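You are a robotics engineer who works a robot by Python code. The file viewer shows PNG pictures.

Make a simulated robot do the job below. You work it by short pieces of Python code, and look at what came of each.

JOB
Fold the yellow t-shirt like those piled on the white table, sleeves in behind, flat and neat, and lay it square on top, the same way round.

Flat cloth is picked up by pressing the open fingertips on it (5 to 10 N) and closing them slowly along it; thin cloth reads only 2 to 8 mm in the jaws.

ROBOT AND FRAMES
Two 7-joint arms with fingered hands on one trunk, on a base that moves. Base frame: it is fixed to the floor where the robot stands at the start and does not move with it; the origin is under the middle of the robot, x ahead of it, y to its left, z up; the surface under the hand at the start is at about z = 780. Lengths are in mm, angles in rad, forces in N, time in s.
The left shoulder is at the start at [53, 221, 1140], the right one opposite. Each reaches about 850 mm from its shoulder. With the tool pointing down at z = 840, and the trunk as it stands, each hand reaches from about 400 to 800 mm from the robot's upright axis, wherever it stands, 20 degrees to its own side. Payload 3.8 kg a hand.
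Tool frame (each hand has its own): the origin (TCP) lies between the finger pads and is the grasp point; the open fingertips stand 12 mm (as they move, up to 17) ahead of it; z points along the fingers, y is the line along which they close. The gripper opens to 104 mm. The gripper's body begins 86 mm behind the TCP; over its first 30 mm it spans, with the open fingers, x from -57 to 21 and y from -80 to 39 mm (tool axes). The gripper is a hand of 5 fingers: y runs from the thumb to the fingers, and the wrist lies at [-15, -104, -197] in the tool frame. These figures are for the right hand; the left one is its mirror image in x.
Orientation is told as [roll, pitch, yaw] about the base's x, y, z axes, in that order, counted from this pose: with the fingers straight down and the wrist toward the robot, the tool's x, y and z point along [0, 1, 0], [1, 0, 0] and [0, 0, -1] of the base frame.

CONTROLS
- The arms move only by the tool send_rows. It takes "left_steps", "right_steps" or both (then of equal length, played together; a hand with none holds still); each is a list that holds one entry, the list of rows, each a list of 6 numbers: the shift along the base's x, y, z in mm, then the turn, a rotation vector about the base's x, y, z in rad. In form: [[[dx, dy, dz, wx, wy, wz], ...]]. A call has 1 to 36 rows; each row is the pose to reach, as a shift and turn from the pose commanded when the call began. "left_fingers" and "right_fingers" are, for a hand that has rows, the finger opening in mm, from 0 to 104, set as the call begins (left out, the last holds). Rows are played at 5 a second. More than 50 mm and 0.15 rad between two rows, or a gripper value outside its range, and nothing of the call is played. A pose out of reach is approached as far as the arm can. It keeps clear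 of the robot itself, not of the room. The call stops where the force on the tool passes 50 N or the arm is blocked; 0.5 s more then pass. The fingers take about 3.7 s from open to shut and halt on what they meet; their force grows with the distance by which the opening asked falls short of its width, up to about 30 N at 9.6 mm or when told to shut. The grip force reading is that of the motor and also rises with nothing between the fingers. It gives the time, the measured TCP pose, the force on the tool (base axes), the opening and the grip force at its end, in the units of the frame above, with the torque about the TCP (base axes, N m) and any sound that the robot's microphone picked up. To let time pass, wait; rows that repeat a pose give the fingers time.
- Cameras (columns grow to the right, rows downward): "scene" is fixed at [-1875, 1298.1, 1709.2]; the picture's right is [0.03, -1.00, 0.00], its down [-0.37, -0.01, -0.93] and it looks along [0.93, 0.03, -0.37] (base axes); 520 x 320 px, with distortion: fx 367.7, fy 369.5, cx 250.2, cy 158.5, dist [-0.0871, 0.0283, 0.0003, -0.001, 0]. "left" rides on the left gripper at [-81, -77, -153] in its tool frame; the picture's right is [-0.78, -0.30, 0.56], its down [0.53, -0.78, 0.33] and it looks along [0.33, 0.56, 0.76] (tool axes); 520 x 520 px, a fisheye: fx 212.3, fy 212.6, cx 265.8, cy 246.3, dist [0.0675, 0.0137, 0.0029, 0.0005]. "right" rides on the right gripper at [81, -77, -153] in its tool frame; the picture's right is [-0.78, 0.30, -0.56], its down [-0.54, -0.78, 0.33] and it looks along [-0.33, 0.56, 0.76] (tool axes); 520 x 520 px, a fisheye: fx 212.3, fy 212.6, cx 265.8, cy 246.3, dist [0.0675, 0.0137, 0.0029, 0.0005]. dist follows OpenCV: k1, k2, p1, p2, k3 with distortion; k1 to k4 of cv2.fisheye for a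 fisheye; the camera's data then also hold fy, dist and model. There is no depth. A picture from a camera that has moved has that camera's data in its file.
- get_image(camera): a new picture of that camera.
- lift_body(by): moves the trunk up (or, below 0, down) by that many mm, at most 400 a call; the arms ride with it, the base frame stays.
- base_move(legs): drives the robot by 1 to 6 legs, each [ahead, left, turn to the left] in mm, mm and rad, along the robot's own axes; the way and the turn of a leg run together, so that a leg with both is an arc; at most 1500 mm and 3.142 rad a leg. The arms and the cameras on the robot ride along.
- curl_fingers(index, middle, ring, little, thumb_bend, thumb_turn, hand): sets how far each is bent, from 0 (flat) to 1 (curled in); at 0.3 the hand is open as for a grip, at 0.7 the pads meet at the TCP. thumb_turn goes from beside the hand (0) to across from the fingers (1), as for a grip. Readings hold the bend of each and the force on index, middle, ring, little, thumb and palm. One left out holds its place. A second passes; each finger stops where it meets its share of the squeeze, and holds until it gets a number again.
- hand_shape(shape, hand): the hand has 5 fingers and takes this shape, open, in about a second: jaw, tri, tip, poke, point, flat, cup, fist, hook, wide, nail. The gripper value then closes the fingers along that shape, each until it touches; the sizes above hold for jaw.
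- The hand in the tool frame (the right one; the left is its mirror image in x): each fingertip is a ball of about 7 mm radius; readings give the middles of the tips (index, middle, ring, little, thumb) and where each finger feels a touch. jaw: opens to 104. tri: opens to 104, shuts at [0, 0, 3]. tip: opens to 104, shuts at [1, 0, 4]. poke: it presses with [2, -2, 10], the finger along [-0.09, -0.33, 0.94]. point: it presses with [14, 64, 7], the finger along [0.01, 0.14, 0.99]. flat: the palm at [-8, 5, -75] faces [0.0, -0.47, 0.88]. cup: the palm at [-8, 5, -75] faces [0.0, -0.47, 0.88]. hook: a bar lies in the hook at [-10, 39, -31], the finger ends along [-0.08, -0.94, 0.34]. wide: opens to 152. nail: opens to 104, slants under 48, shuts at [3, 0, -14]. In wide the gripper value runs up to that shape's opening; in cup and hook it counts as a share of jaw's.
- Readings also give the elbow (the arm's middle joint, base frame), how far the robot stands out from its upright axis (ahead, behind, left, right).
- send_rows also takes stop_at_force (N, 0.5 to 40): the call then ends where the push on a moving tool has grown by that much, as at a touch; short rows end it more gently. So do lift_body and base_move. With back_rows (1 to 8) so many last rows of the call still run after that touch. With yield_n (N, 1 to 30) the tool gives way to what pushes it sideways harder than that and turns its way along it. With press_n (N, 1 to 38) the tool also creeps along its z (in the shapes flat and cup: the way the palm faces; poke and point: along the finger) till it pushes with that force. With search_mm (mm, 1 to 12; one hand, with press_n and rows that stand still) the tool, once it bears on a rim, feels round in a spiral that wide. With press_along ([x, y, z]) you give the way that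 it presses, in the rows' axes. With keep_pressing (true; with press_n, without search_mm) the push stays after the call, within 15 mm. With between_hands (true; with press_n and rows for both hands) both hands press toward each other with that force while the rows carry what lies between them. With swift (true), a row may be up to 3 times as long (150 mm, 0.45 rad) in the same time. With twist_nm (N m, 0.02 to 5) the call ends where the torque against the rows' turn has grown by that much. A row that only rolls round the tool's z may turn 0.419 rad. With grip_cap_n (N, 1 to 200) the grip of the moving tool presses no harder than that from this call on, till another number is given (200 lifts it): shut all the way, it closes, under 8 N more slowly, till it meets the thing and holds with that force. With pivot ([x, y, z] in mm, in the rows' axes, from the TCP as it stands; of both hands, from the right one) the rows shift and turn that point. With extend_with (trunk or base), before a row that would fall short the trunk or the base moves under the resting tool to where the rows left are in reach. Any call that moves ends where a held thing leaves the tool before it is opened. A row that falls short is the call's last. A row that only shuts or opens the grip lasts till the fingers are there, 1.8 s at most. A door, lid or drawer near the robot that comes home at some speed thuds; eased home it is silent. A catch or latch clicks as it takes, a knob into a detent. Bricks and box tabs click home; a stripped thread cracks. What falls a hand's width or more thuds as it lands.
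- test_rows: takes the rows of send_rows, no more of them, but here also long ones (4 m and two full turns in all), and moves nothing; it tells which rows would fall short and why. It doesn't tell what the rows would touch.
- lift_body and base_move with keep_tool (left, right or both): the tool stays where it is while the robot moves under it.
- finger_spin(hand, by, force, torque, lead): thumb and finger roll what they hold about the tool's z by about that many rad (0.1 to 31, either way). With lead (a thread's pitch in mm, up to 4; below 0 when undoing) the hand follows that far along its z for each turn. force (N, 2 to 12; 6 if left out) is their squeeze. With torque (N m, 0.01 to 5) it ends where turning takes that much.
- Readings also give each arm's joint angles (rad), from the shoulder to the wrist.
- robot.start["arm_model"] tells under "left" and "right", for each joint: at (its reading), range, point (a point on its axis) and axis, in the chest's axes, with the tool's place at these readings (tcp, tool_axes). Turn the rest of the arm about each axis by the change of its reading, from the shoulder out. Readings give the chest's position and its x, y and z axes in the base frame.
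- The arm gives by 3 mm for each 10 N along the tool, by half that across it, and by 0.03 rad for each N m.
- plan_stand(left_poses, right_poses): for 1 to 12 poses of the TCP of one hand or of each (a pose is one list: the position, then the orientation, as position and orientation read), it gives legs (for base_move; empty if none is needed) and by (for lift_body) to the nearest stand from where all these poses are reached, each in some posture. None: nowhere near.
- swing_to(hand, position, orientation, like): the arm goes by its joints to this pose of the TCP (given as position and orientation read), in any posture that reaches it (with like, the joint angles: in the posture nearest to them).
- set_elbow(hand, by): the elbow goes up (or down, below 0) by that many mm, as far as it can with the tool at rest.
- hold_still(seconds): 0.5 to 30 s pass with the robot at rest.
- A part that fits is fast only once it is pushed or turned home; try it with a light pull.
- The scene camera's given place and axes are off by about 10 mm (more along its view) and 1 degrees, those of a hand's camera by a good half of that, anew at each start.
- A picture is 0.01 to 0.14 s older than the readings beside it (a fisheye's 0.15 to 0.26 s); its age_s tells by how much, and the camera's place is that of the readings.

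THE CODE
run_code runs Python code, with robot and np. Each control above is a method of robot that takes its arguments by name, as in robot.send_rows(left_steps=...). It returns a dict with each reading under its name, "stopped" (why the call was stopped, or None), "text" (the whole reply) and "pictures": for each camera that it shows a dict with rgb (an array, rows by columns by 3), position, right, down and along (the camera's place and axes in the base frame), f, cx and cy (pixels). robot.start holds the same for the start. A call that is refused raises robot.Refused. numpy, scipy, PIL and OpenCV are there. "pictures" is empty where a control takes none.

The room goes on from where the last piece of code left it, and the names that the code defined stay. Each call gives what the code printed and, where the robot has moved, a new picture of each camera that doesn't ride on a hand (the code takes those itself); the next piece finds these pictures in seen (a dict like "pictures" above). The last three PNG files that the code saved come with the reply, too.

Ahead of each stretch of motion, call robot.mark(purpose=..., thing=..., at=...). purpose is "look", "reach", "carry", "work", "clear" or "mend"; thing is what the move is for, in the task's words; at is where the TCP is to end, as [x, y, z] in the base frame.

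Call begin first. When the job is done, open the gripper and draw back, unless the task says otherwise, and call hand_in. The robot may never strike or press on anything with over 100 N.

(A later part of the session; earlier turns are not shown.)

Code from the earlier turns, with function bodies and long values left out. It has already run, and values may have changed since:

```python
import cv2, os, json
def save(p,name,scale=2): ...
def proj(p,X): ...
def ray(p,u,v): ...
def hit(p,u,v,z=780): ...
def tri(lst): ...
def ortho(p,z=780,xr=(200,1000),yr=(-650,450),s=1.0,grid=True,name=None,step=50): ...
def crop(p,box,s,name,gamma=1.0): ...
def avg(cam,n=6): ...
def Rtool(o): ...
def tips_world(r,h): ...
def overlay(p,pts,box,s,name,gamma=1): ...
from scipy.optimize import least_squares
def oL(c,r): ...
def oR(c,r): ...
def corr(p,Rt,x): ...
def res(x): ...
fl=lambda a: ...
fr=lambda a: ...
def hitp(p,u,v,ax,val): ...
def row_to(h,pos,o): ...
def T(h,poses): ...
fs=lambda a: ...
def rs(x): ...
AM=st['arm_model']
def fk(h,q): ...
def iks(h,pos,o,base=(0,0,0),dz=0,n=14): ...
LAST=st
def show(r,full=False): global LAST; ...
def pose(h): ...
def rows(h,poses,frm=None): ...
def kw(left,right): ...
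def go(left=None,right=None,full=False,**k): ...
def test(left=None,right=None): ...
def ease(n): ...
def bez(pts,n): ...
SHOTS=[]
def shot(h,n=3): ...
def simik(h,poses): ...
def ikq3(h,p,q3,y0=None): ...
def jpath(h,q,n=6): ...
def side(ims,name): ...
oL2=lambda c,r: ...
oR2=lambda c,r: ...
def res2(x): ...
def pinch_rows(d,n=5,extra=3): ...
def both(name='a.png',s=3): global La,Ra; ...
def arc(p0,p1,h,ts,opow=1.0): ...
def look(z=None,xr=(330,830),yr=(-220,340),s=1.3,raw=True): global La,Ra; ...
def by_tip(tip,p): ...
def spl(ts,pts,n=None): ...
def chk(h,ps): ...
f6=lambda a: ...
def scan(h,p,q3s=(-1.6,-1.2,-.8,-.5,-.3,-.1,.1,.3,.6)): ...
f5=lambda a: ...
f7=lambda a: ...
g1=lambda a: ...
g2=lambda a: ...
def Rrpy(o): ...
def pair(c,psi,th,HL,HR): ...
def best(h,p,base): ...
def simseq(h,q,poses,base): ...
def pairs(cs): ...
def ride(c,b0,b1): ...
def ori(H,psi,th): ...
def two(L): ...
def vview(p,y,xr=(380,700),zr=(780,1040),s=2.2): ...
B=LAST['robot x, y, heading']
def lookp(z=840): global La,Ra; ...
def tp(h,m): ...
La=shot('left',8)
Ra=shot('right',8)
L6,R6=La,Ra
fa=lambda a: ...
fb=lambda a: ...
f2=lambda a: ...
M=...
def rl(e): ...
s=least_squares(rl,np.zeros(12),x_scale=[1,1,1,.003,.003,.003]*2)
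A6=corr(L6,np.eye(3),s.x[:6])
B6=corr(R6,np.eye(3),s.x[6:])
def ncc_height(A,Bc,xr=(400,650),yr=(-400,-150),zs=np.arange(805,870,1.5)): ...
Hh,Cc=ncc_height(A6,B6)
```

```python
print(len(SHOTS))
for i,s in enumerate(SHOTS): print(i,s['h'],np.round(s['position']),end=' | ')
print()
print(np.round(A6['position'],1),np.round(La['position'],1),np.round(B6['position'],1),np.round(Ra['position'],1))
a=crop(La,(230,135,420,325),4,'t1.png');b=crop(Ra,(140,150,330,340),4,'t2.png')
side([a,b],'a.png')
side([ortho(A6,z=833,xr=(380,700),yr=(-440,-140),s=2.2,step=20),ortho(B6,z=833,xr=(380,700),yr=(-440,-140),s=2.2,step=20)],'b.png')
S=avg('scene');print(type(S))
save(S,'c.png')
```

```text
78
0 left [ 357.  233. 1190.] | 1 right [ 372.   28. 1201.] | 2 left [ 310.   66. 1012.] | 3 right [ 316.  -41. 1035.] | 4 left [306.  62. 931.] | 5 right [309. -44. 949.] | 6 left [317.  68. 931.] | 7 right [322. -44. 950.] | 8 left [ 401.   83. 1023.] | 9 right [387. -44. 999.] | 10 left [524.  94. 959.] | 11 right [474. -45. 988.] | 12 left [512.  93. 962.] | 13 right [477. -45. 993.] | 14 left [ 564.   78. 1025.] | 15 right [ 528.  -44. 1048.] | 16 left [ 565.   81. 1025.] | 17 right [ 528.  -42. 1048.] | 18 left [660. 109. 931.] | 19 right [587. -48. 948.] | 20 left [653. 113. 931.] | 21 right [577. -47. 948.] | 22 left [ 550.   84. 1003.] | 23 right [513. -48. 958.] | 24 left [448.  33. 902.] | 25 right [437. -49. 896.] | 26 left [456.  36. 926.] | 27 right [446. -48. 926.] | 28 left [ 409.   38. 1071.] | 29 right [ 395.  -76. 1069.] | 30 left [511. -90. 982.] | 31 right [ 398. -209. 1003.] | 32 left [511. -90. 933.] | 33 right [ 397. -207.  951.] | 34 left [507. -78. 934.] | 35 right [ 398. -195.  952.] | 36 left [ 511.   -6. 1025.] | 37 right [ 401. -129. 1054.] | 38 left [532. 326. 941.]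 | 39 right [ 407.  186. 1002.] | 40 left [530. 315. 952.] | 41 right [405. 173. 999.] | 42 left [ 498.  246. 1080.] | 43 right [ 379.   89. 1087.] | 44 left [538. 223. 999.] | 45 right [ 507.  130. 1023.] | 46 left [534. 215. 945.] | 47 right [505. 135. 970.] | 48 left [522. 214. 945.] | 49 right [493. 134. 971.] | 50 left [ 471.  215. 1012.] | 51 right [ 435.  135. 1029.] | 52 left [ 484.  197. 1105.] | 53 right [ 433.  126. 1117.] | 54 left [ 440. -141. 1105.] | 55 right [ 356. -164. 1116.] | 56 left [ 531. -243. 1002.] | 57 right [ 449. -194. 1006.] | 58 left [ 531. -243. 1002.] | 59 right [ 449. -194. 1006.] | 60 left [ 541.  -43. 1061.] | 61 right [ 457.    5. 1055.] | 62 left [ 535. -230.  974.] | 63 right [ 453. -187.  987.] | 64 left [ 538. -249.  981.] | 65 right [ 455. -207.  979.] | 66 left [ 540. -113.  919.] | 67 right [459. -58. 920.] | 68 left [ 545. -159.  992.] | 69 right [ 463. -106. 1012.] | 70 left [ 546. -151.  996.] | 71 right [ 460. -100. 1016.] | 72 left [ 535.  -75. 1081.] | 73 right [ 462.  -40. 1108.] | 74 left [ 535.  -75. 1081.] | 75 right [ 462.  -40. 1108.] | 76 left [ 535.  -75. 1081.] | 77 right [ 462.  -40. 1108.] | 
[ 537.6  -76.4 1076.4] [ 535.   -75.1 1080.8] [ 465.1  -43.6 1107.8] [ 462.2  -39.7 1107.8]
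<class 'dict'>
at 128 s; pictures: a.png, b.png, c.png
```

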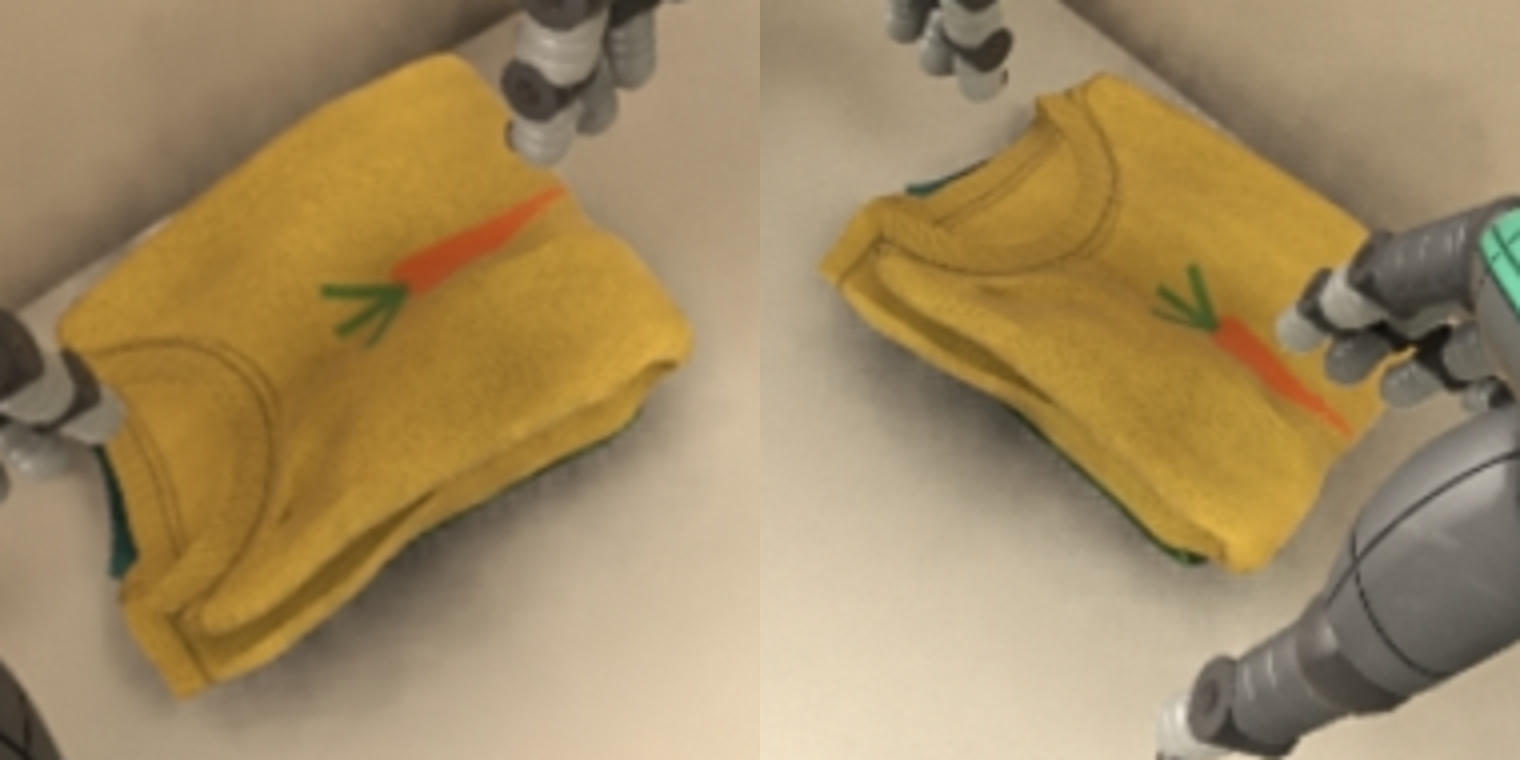

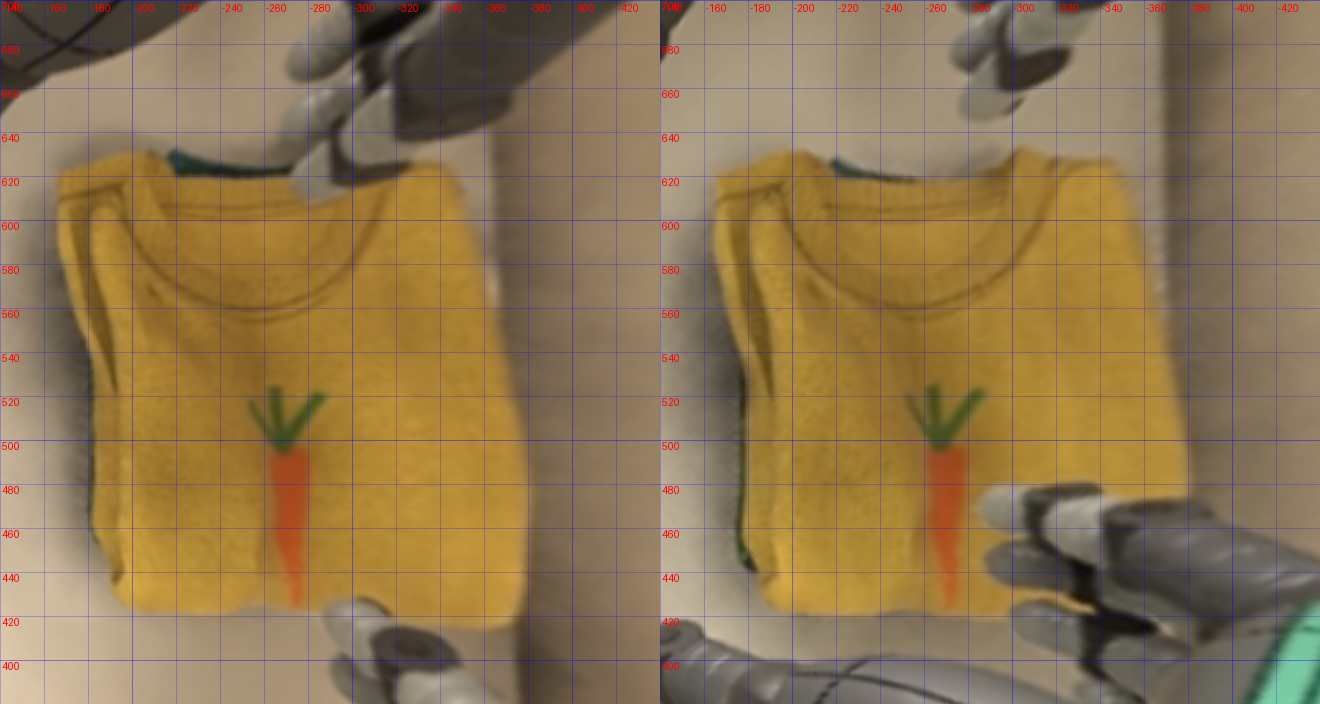

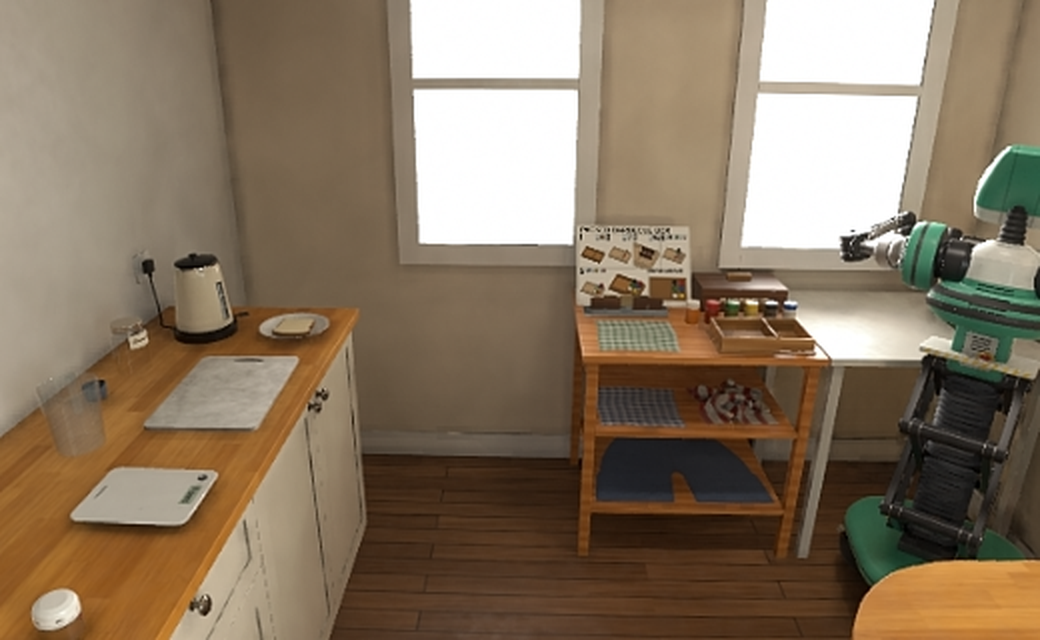

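```python
side([ortho(SHOTS[i],z=816,xr=(380,700),yr=(-440,-140),s=1.6,step=20) for i in (28,29,30)],'a.png')
side([ortho(SHOTS[i],z=816,xr=(380,700),yr=(-440,-140),s=1.6,step=20) for i in (31,36,37)],'b.png')
save(SHOTS[31],'c.png')
```

```text
at 128 s; pictures: a.png, b.png, c.png
```

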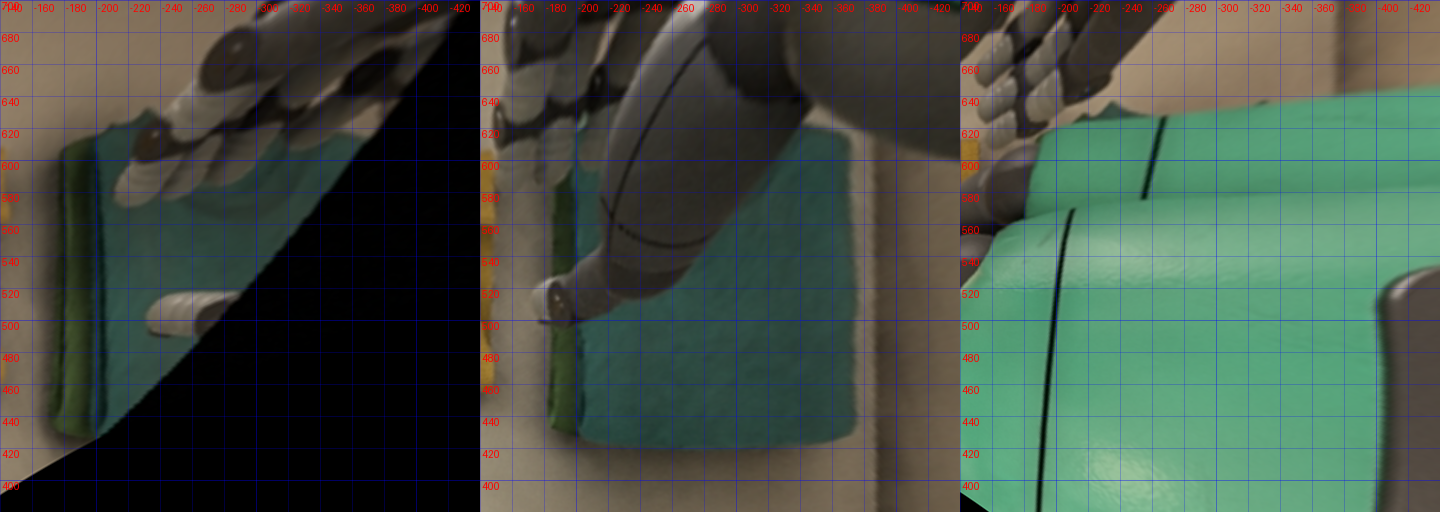

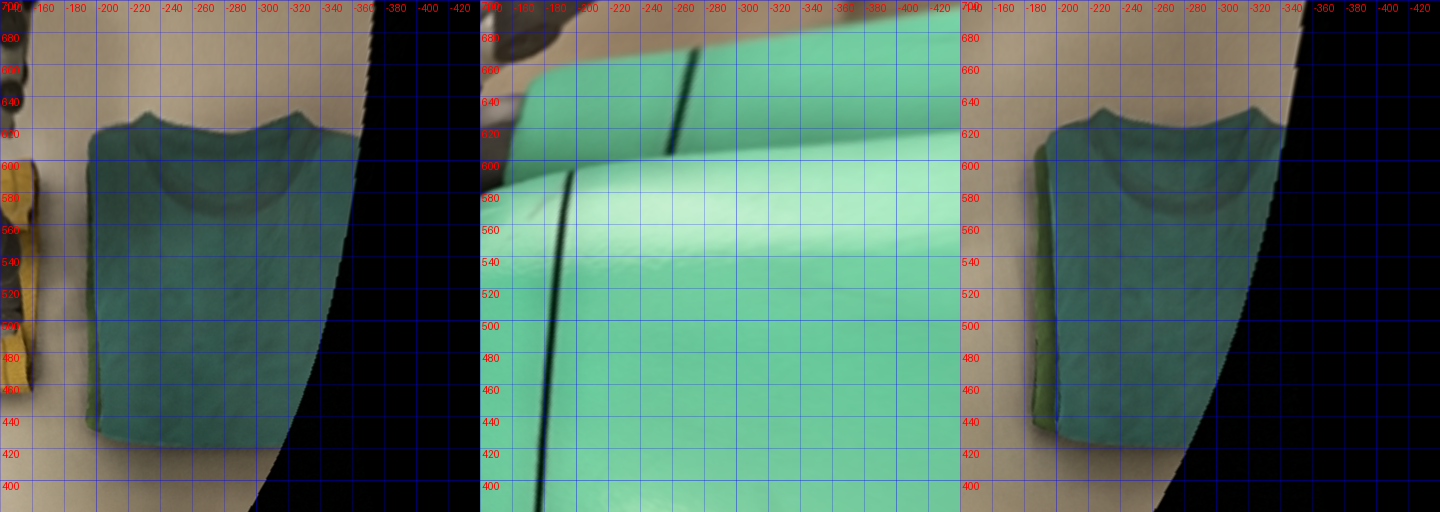

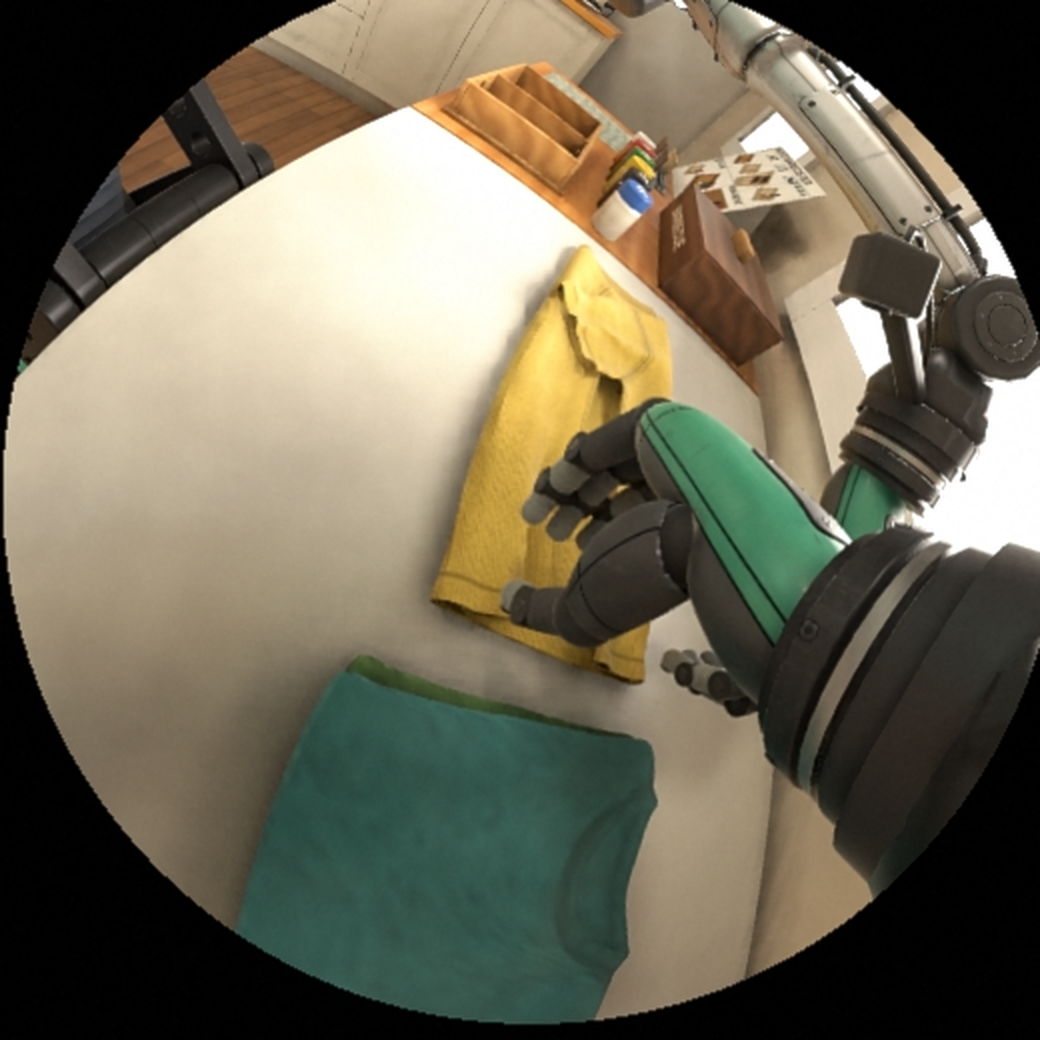

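```python
H,C=ncc_height(A6,B6,xr=(400,650),yr=(-400,-150),zs=np.arange(810,860,1.0))
print('      ',' '.join('%4d'%y for y in range(-170,-381,-15)))
for x in range(620,419,-20):
    print(x,'  ',' '.join(('%4d'%H[650-x,-150-y] if C[650-x,-150-y]>0.55 else '   .') for y in range(-170,-381,-15)))
print(LAST['left_fingertips'])
print(tips_world(LAST,'left').round(1))
for k in LAST: 
    if 'left' in k: print(k,LAST[k])
```

```text
-170 -185 -200 -215 -230 -245 -260 -275 -290 -305 -320 -335 -350 -365 -380
620     831  830  828  827  824  821  819  816    .    .    .    .    .    .    .
600     817  820  836  833  829  826  825  826  822  821  817  813  810    .    .
580     815  824  837  838  836  834  836  838  834  830  826  815    .    .    .
560     810  810  826  839  837  836  837  839  838  836  839    .    .    .  810
540     810  810  812  810  841  838  837  839  838  849  859  849  859  850  812
520     810  810  810  810  843  836  836  840  839  832  859  859  859  852  838
500       .    .    .  810  845  837  835  840  836    .    .  859  859  854  836
480       .    .    .  820    .  844  838  832    .    .    .    .    .  855  841
460       .    .    .  813    .  852  842  826  811    .    .    .    .    .    .
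440       .    .    .    .  837    .    .    .    .    .    .    .    .    .    .
420       .    .    .  829  832  833  828    .    .    .    .    .    .    .    .
[[-5.9, 52.9, 3.9], [10.4, 52.3, 4.3], [27.1, 52.4, 1.1], [43.0, 52.0, -16.0], [0.0, -53.8, 2.5]]
[[ 579.7 -199.   937.8]
 [ 595.8 -199.   935. ]
 [ 612.8 -199.6  935.7]
 [ 631.  -198.9  950.3]
 [ 589.   -92.6  932.3]]
left_position [587.7, -146.2, 937.8]
left_orientation [-0.146, -0.056, -1.601]
left_wrist_force [-0.4, 0.3, 0.3]
left_wrist_torque [-0.01, -0.09, 0.03]
left_gripper_width 93.1
left_finger_force 0.1
left_shape jaw
left_bend [0.34, 0.35, 0.35, 0.36, 0.34, 0.98]
left_finger forces [0.0, 0.0, 0.1, 0.0, 0.0, 0.1]
left_fingertips [[-5.9, 52.9, 3.9], [10.4, 52.3, 4.3], [27.1, 52.4, 1.1], [43.0, 52.0, -16.0], [0.0, -53.8, 2.5]]
left_joint angles [1.353, 0.977, -1.068, 1.353, 1.845, -1.208, -0.618]
left_elbow [433.0, 225.8, 1086.0]
left joints allow a turn about the tool's z of [1.047, -3.142]
trunk travel left (down, up) [-218.0, 238.0]
at 128 s; pictures: none, as the robot has not moved
```

```python
TH=[0,-59.5,2]
o=[-0.13,-0.14,-1.60]
Pc=by_tip(TH,[575,-163,822]+o);Pe=Pc+np.array([1,-28,0,0,0,0]);Pe[5]-=0.08
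print(Pc.round(2),Pe.round(2))
tips=np.array([[-6,59,3],[11,59,4],[28,60,0],[43,57,-19],[0,-60,2]])
for P in(Pc,Pe):
    print((P[:3]+tips@Rtool(P[3:]).T).round(1))
    cam=P[:3]+Rtool(P[3:])@np.array([-81,-77,-153]);pr=pose('right')
    print('cam',cam.round(),'in right tool',(Rtool(pr[3:]).T@(cam-pr[:3])).round())
p0=pose('left')
Ph=Pc+np.array([0,3,22,0,0,0])
path=bez([p0,np.r_[Ph[:2],905,o],Ph],6)
chk('left',path);test(path+[Pc,Pe])
for s in simseq('left',np.array(LAST['left_joint angles']),path+[Pc,Pe],B):print(s[0].round(2),s[1:])
print(np.array(AM['left']['range']).round(2))
```

```text
[ 573.55 -221.62  832.27   -0.13   -0.14   -1.6 ] [ 574.55 -249.62  832.27   -0.13   -0.14   -1.68]
[[ 565.5 -280.1  838.3]
 [ 582.2 -281.1  835.2]
 [ 599.5 -282.3  837. ]
 [ 617.  -277.5  853.4]
 [ 575.  -162.5  821.9]]
cam [ 516. -121.  982.] in right tool [ 82.  -1. -27.]
[[ 561.8 -307.3  838.3]
 [ 578.4 -309.6  835.2]
 [ 595.6 -312.2  837. ]
 [ 613.4 -308.8  853.4]
 [ 580.7 -190.8  821.9]]
cam [ 525. -145.  982.] in right tool [ 84.  25. -25.]
left max step [24.929  0.024]
every row is in reach
[ 1.34  0.95 -1.07  1.34  1.84 -1.17 -0.62] (array([ 434.,  217., 1081.]), np.float64(0.0), np.float64(0.0))
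[ 1.32  0.9  -1.08  1.32  1.82 -1.12 -0.62] (array([ 435.,  206., 1074.]), np.float64(0.0), np.float64(0.0))
[ 1.3   0.86 -1.09  1.3   1.81 -1.07 -0.64] (array([ 434.,  195., 1066.]), np.float64(0.0), np.float64(0.0))
[ 1.27  0.83 -1.1   1.27  1.81 -1.03 -0.66] (array([ 433.,  187., 1058.]), np.float64(0.0), np.float64(0.0))
[ 1.25  0.81 -1.1   1.25  1.81 -1.   -0.69] (array([ 431.,  182., 1051.]), np.float64(0.0), np.float64(0.0))
[ 1.23  0.8  -1.1   1.23  1.81 -0.98 -0.71] (array([ 430.,  180., 1047.]), np.float64(0.0), np.float64(0.0))
[ 1.2   0.77 -1.11  1.19  1.81 -0.95 -0.75] (array([ 427.,  174., 1038.]), np.float64(0.0), np.float64(0.0))
[ 1.26  0.63 -1.11  1.01  1.83 -1.03 -0.87] (array([ 426.,  133., 1039.]), np.float64(0.0), np.float64(0.0))
[[-1.15  2.97]
 [-0.4   2.57]
 [-2.57  2.57]
 [ 0.03  2.51]
 [-2.86  2.86]
 [-2.01  2.01]
 [-3.    3.  ]]
at 128 s; pictures: scene
```

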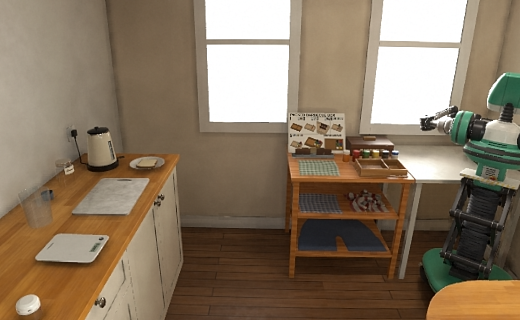

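```python
robot.mark(purpose='reach',thing='yellow t-shirt',at=[float(v) for v in Pc[:3]])
Ph=Pc+np.array([0,1,12,0,0,0])
path=bez([p0,np.r_[Ph[0],Ph[1]+3,900,o],Ph],6)
chk('left',path)
go(path,None,left_fingers=104)
print(tips_world(LAST,'left').round(1))
La=shot('left');Ra=shot('right');save(La,'a.png');crop(Ra,(110,130,330,350),4,'b.png')
```

```text
left max step [26.533  0.024]
t 129.3 stopped None base [-31.8, 27.4, -0.689] out [700.0, 380.0, 480.0, 340.0] chest [-19.6, 18.1, 1144.9] [0.7625, -0.6294, -0.1497]
left [572.7, -220.5, 844.0] [-0.131, -0.138, -1.599] F [-0.5, 0.6, 0.3] w 102.1 gf 0.1 ff [0.0, 0.1, 0.1, 0.0, 0.0, 0.0] 
    q [1.204, 0.777, -1.075, 1.213, 1.784, -0.981, -0.714] elbow [426.9, 176.9, 1040.0]
right [444.6, -145.1, 939.1] [0.206, -0.045, -1.28] F [0.5, -0.2, 0.0] w 91.6 gf 0.1 ff [0.0, 0.0, 0.1, 0.1, 0.0, 0.0] 
    q [1.662, -0.173, -1.562, 1.442, 0.827, -1.827, 2.173] elbow [138.0, -295.8, 1123.0]
[[ 564.9 -277.7  849.5]
 [ 582.  -280.4  847.3]
 [ 597.9 -280.3  848. ]
 [ 616.7 -276.1  865.2]
 [ 574.9 -162.   833.5]]
at 129 s; pictures: scene, a.png, b.png
```

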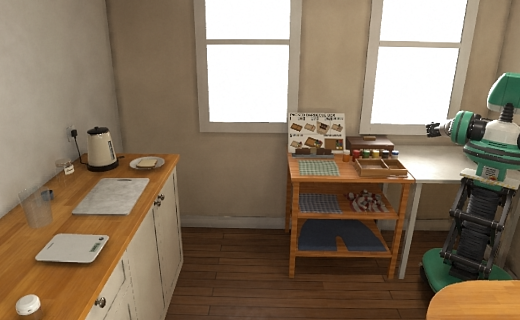

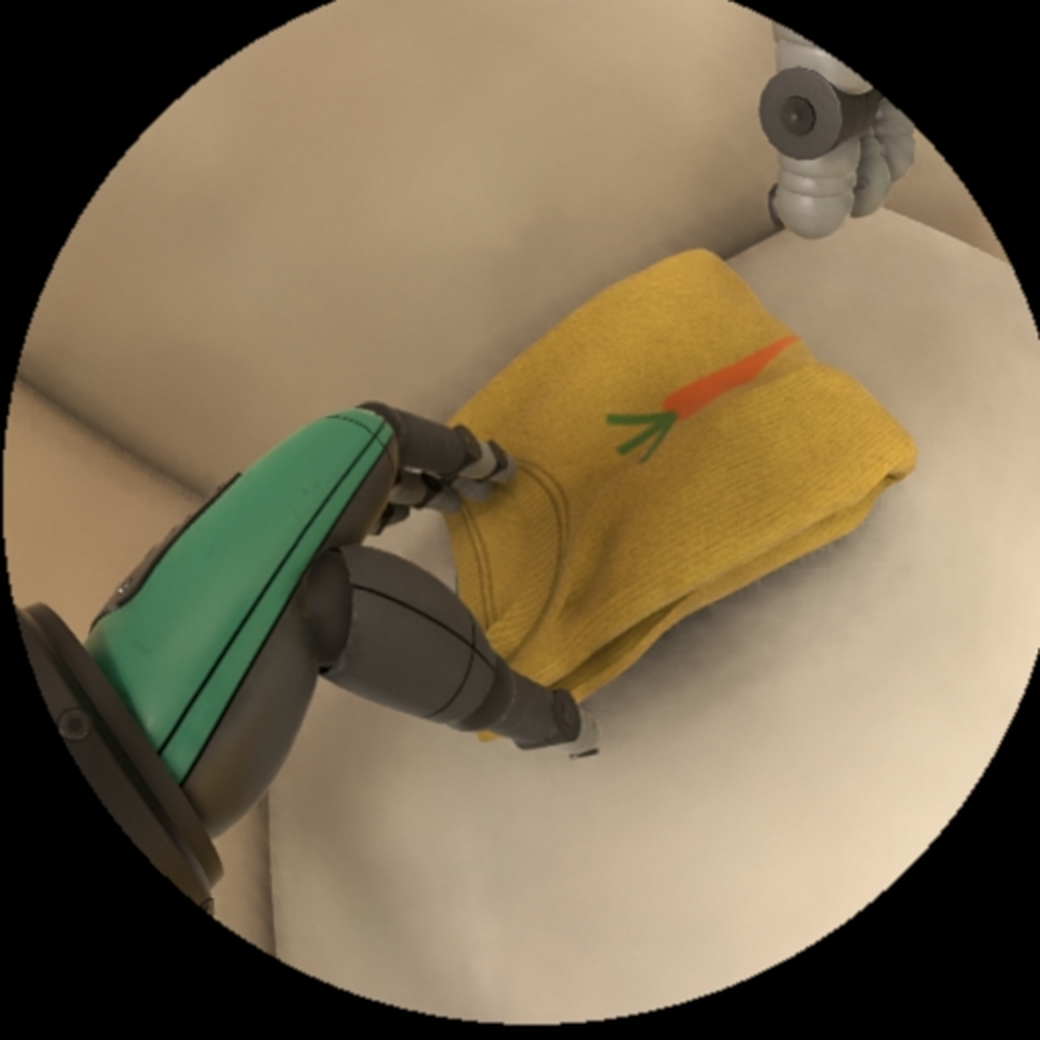

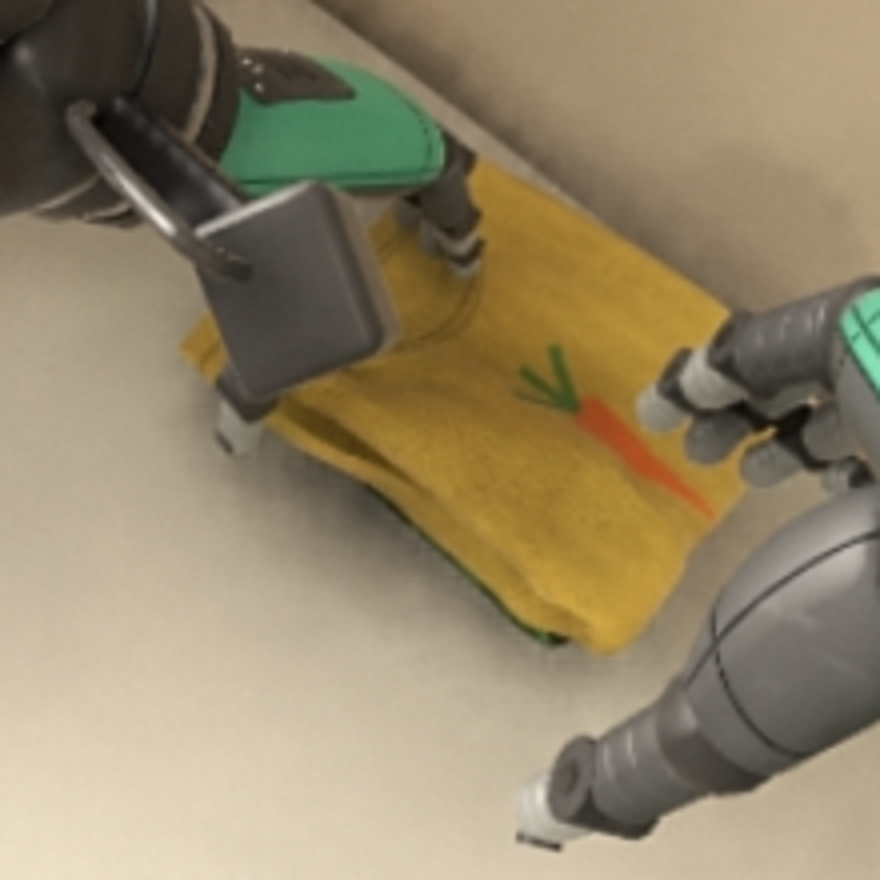

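```python
L0=SHOTS[76]
side([ortho(p,z=825,xr=(420,660),yr=(-300,-140),s=3,step=20) for p in (La,L0,Ra)],'a.png')
H,C=ncc_height(La,L0,xr=(400,650),yr=(-400,-150),zs=np.arange(810,865,1.0))
print('      ',' '.join('%4d'%y for y in range(-170,-381,-15)))
for x in range(620,419,-20):
    print(x,'  ',' '.join(('%4d'%H[650-x,-150-y] if C[650-x,-150-y]>0.55 else '   .') for y in range(-170,-381,-15)))
crop(La,(220,260,380,400),6,'b.png')
```

```text
-170 -185 -200 -215 -230 -245 -260 -275 -290 -305 -320 -335 -350 -365 -380
620       .    .    .    .    .    .    .    .    .    .    .    .    .    .    .
600       .    .    .    .    .  821    .    .    .    .    .    .    .    .    .
580       .    .  817  830  827    .    .  826    .    .    .    .    .    .    .
560     810  810  820  834  833  832  830  828  824  817    .    .  847  846    .
540     810  810  821  841  836  835  832  830  826    .  860  858  857    .    .
520     810  810  810  849  851  846  846  847  843    .  863  861  861    .    .
500     810  810  810  859  850  845  851  851  844    .  864  864  863    .    .
480     810  810  810  864  861  852  847  843    .    .  864  864  864  861    .
460     810  810  810  864  859  855  847  841  854    .  864  863  863  860    .
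440     810  810  830  845  847  850  846  839    .    .  863  862  862  859    .
420       .  822  824  838  837  835  837    .    .    .    .  858  859    .    .
at 129 s; pictures: a.png, b.png
```

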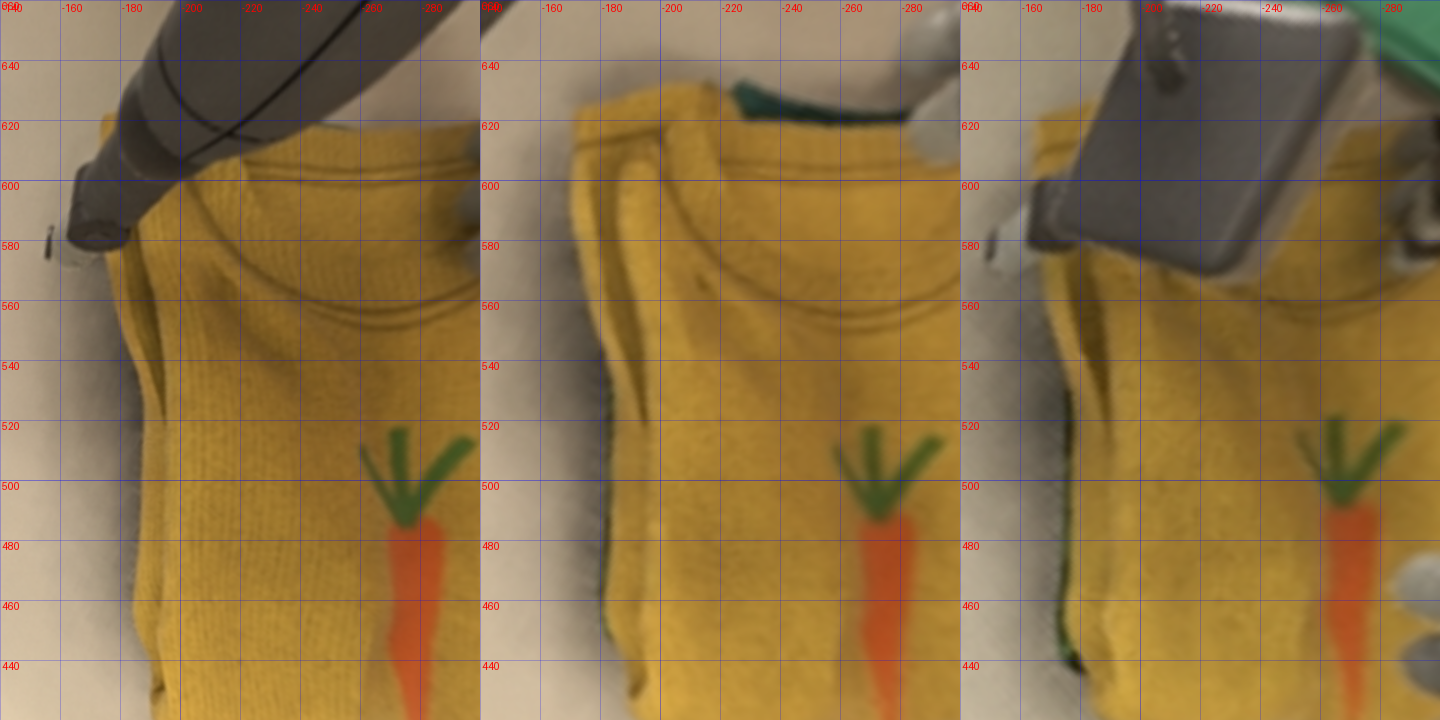

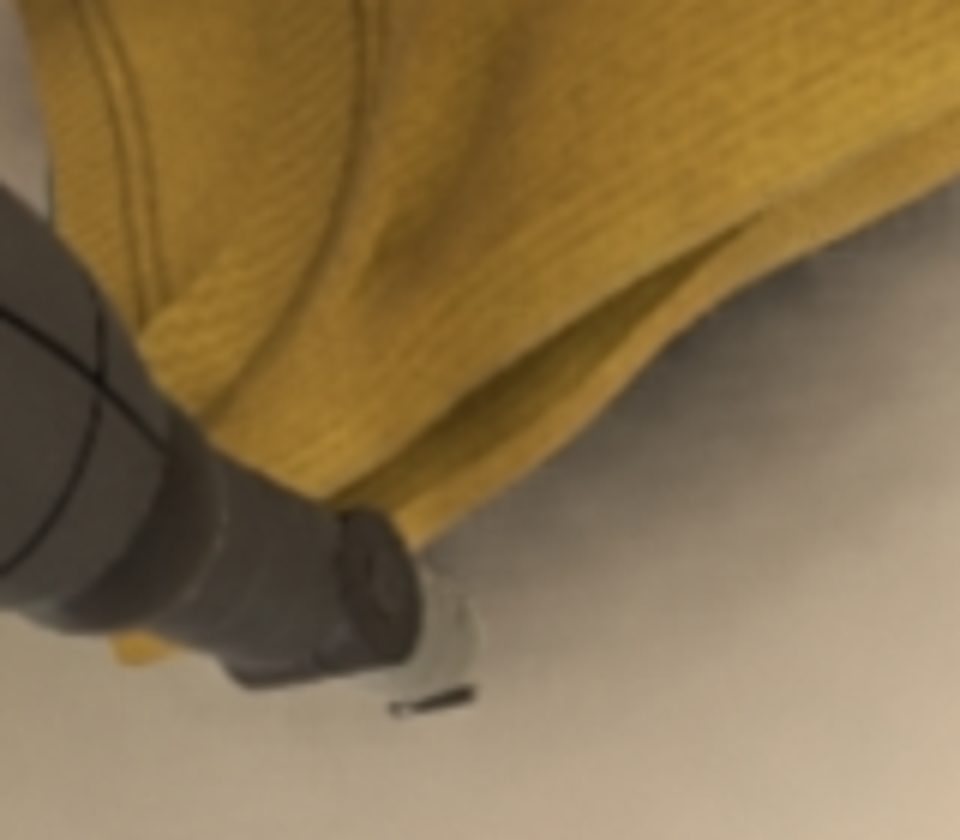

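```python
o=[-0.13,-0.155,-1.60]
Pc=by_tip(TH,[575,-165,814.5]+o)
print((Pc[:3]+tips@Rtool(Pc[3:]).T).round(1))
robot.mark(purpose='reach',thing='yellow t-shirt',at=[float(v) for v in Pc[:3]])
path=bez([pose('left'),Pc],4)
go(path,None,stop_at_force=3)
print(tips_world(LAST,'left').round(1))
La=shot('left');Ra=shot('right');crop(La,(180,100,480,400),3,'a.png');crop(Ra,(110,130,330,350),4,'b.png')
```

```text
[[ 565.5 -281.9  832.6]
 [ 582.2 -282.9  829.4]
 [ 599.6 -284.1  831.3]
 [ 617.  -279.   847.6]
 [ 575.  -164.5  814.4]]
t 130.8 stopped stopped in row 4 (left hand): the force on the tool changed by as much as was asked; the commanded pose now lies on the row's line, as far along as the tool got base [-31.8, 27.4, -0.689] out [710.0, 380.0, 480.0, 340.0] chest [-20.0, 18.0, 1144.8] [0.7626, -0.6294, -0.1494]
left [573.6, -222.3, 833.8] [-0.129, -0.15, -1.601] F [-0.2, 0.5, 1.5] w 102.3 gf 0.0 ff [0.1, 0.0, 0.1, 0.0, 0.1, 0.0] 
    q [1.182, 0.763, -1.063, 1.189, 1.791, -0.965, -0.749] elbow [424.9, 174.0, 1033.9]
right [444.3, -145.1, 939.1] [0.206, -0.045, -1.28] F [0.8, -0.1, 0.2] w 91.6 gf 0.1 ff [0.2, 0.0, 0.0, 0.0, 0.1, 0.0] 
    q [1.662, -0.171, -1.562, 1.442, 0.827, -1.827, 2.173] elbow [138.0, -295.8, 1123.0]
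[[ 565.3 -281.4  840.6]
 [ 582.8 -282.2  837.8]
 [ 598.7 -282.1  838.6]
 [ 617.5 -277.7  855.8]
 [ 576.  -164.   822.6]]
at 131 s; pictures: scene, a.png, b.png
```

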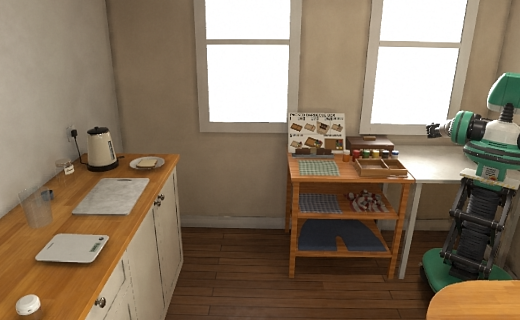

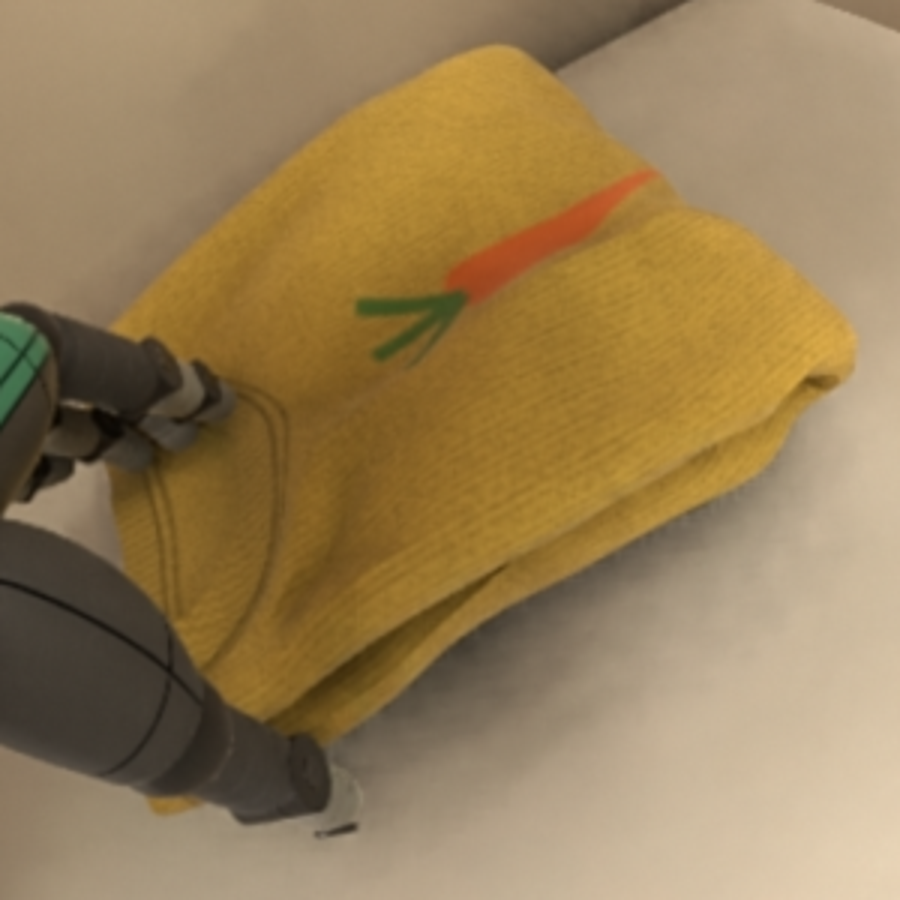

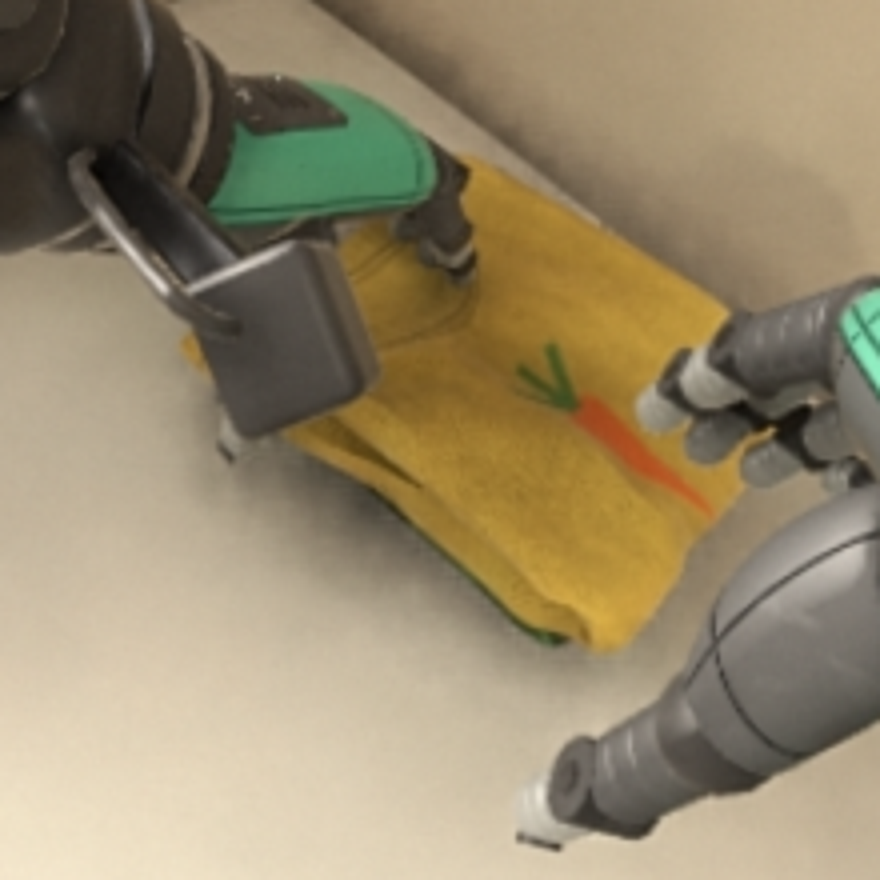

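```python
MT=np.array(LAST['left_fingertips'][1]);m0=tips_world(LAST,'left')[1]
path=[by_tip(MT,[m0[0]-dx,m0[1]-d,m0[2],-0.129,p,yw]) for dx,d,p,yw in[(0,1,-0.18,-1.601),(0,4,-0.205,-1.605),(0.5,9,-0.21,-1.617),(1,14,-0.21,-1.63),(1,16,-0.21,-1.635)]]
print((path[-1][:3]+tips@Rtool(path[-1][3:]).T).round(1))
robot.mark(purpose='work',thing='yellow t-shirt',at=[float(v) for v in path[-1][:3]])
go(path,None,stop_at_force=8)
print(tips_world(LAST,'left').round(1))
La=shot('left');Ra=shot('right');crop(La,(180,100,480,400),3,'a.png');crop(Ra,(110,130,330,350),4,'b.png')
side([ortho(p,z=833,xr=(380,700),yr=(-440,-140),s=2.2,step=20) for p in (SHOTS[77],Ra)],'c.png')
```

```text
[[ 564.6 -296.   840.4]
 [ 581.2 -297.7  837.3]
 [ 598.5 -299.5  839.2]
 [ 616.2 -294.1  855.1]
 [ 578.1 -180.2  815.8]]
t 132.4 stopped None base [-31.9, 27.4, -0.689] out [720.0, 380.0, 460.0, 340.0] chest [-19.8, 18.0, 1144.8] [0.7626, -0.6294, -0.1496]
left [574.6, -238.9, 829.9] [-0.133, -0.213, -1.635] F [0.4, 1.1, 1.0] w 101.8 gf 0.0 ff [0.1, 0.0, 0.0, 0.0, 0.0, 0.0] 
    q [1.164, 0.702, -1.025, 1.105, 1.845, -0.967, -0.866] elbow [422.0, 159.0, 1026.0]
right [444.4, -145.1, 939.1] [0.206, -0.045, -1.28] F [0.4, -0.3, 0.0] w 91.6 gf 0.1 ff [0.0, 0.0, 0.1, 0.0, 0.0, 0.0] 
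    q [1.662, -0.171, -1.562, 1.442, 0.827, -1.827, 2.173] elbow [138.0, -295.8, 1123.0]
[[ 565.1 -294.4  840.3]
 [ 581.7 -298.7  837.6]
 [ 597.7 -299.2  838.3]
 [ 616.7 -294.3  855.1]
 [ 578.9 -181.5  815. ]]
at 132 s; pictures: scene, a.png, b.png, c.png
```

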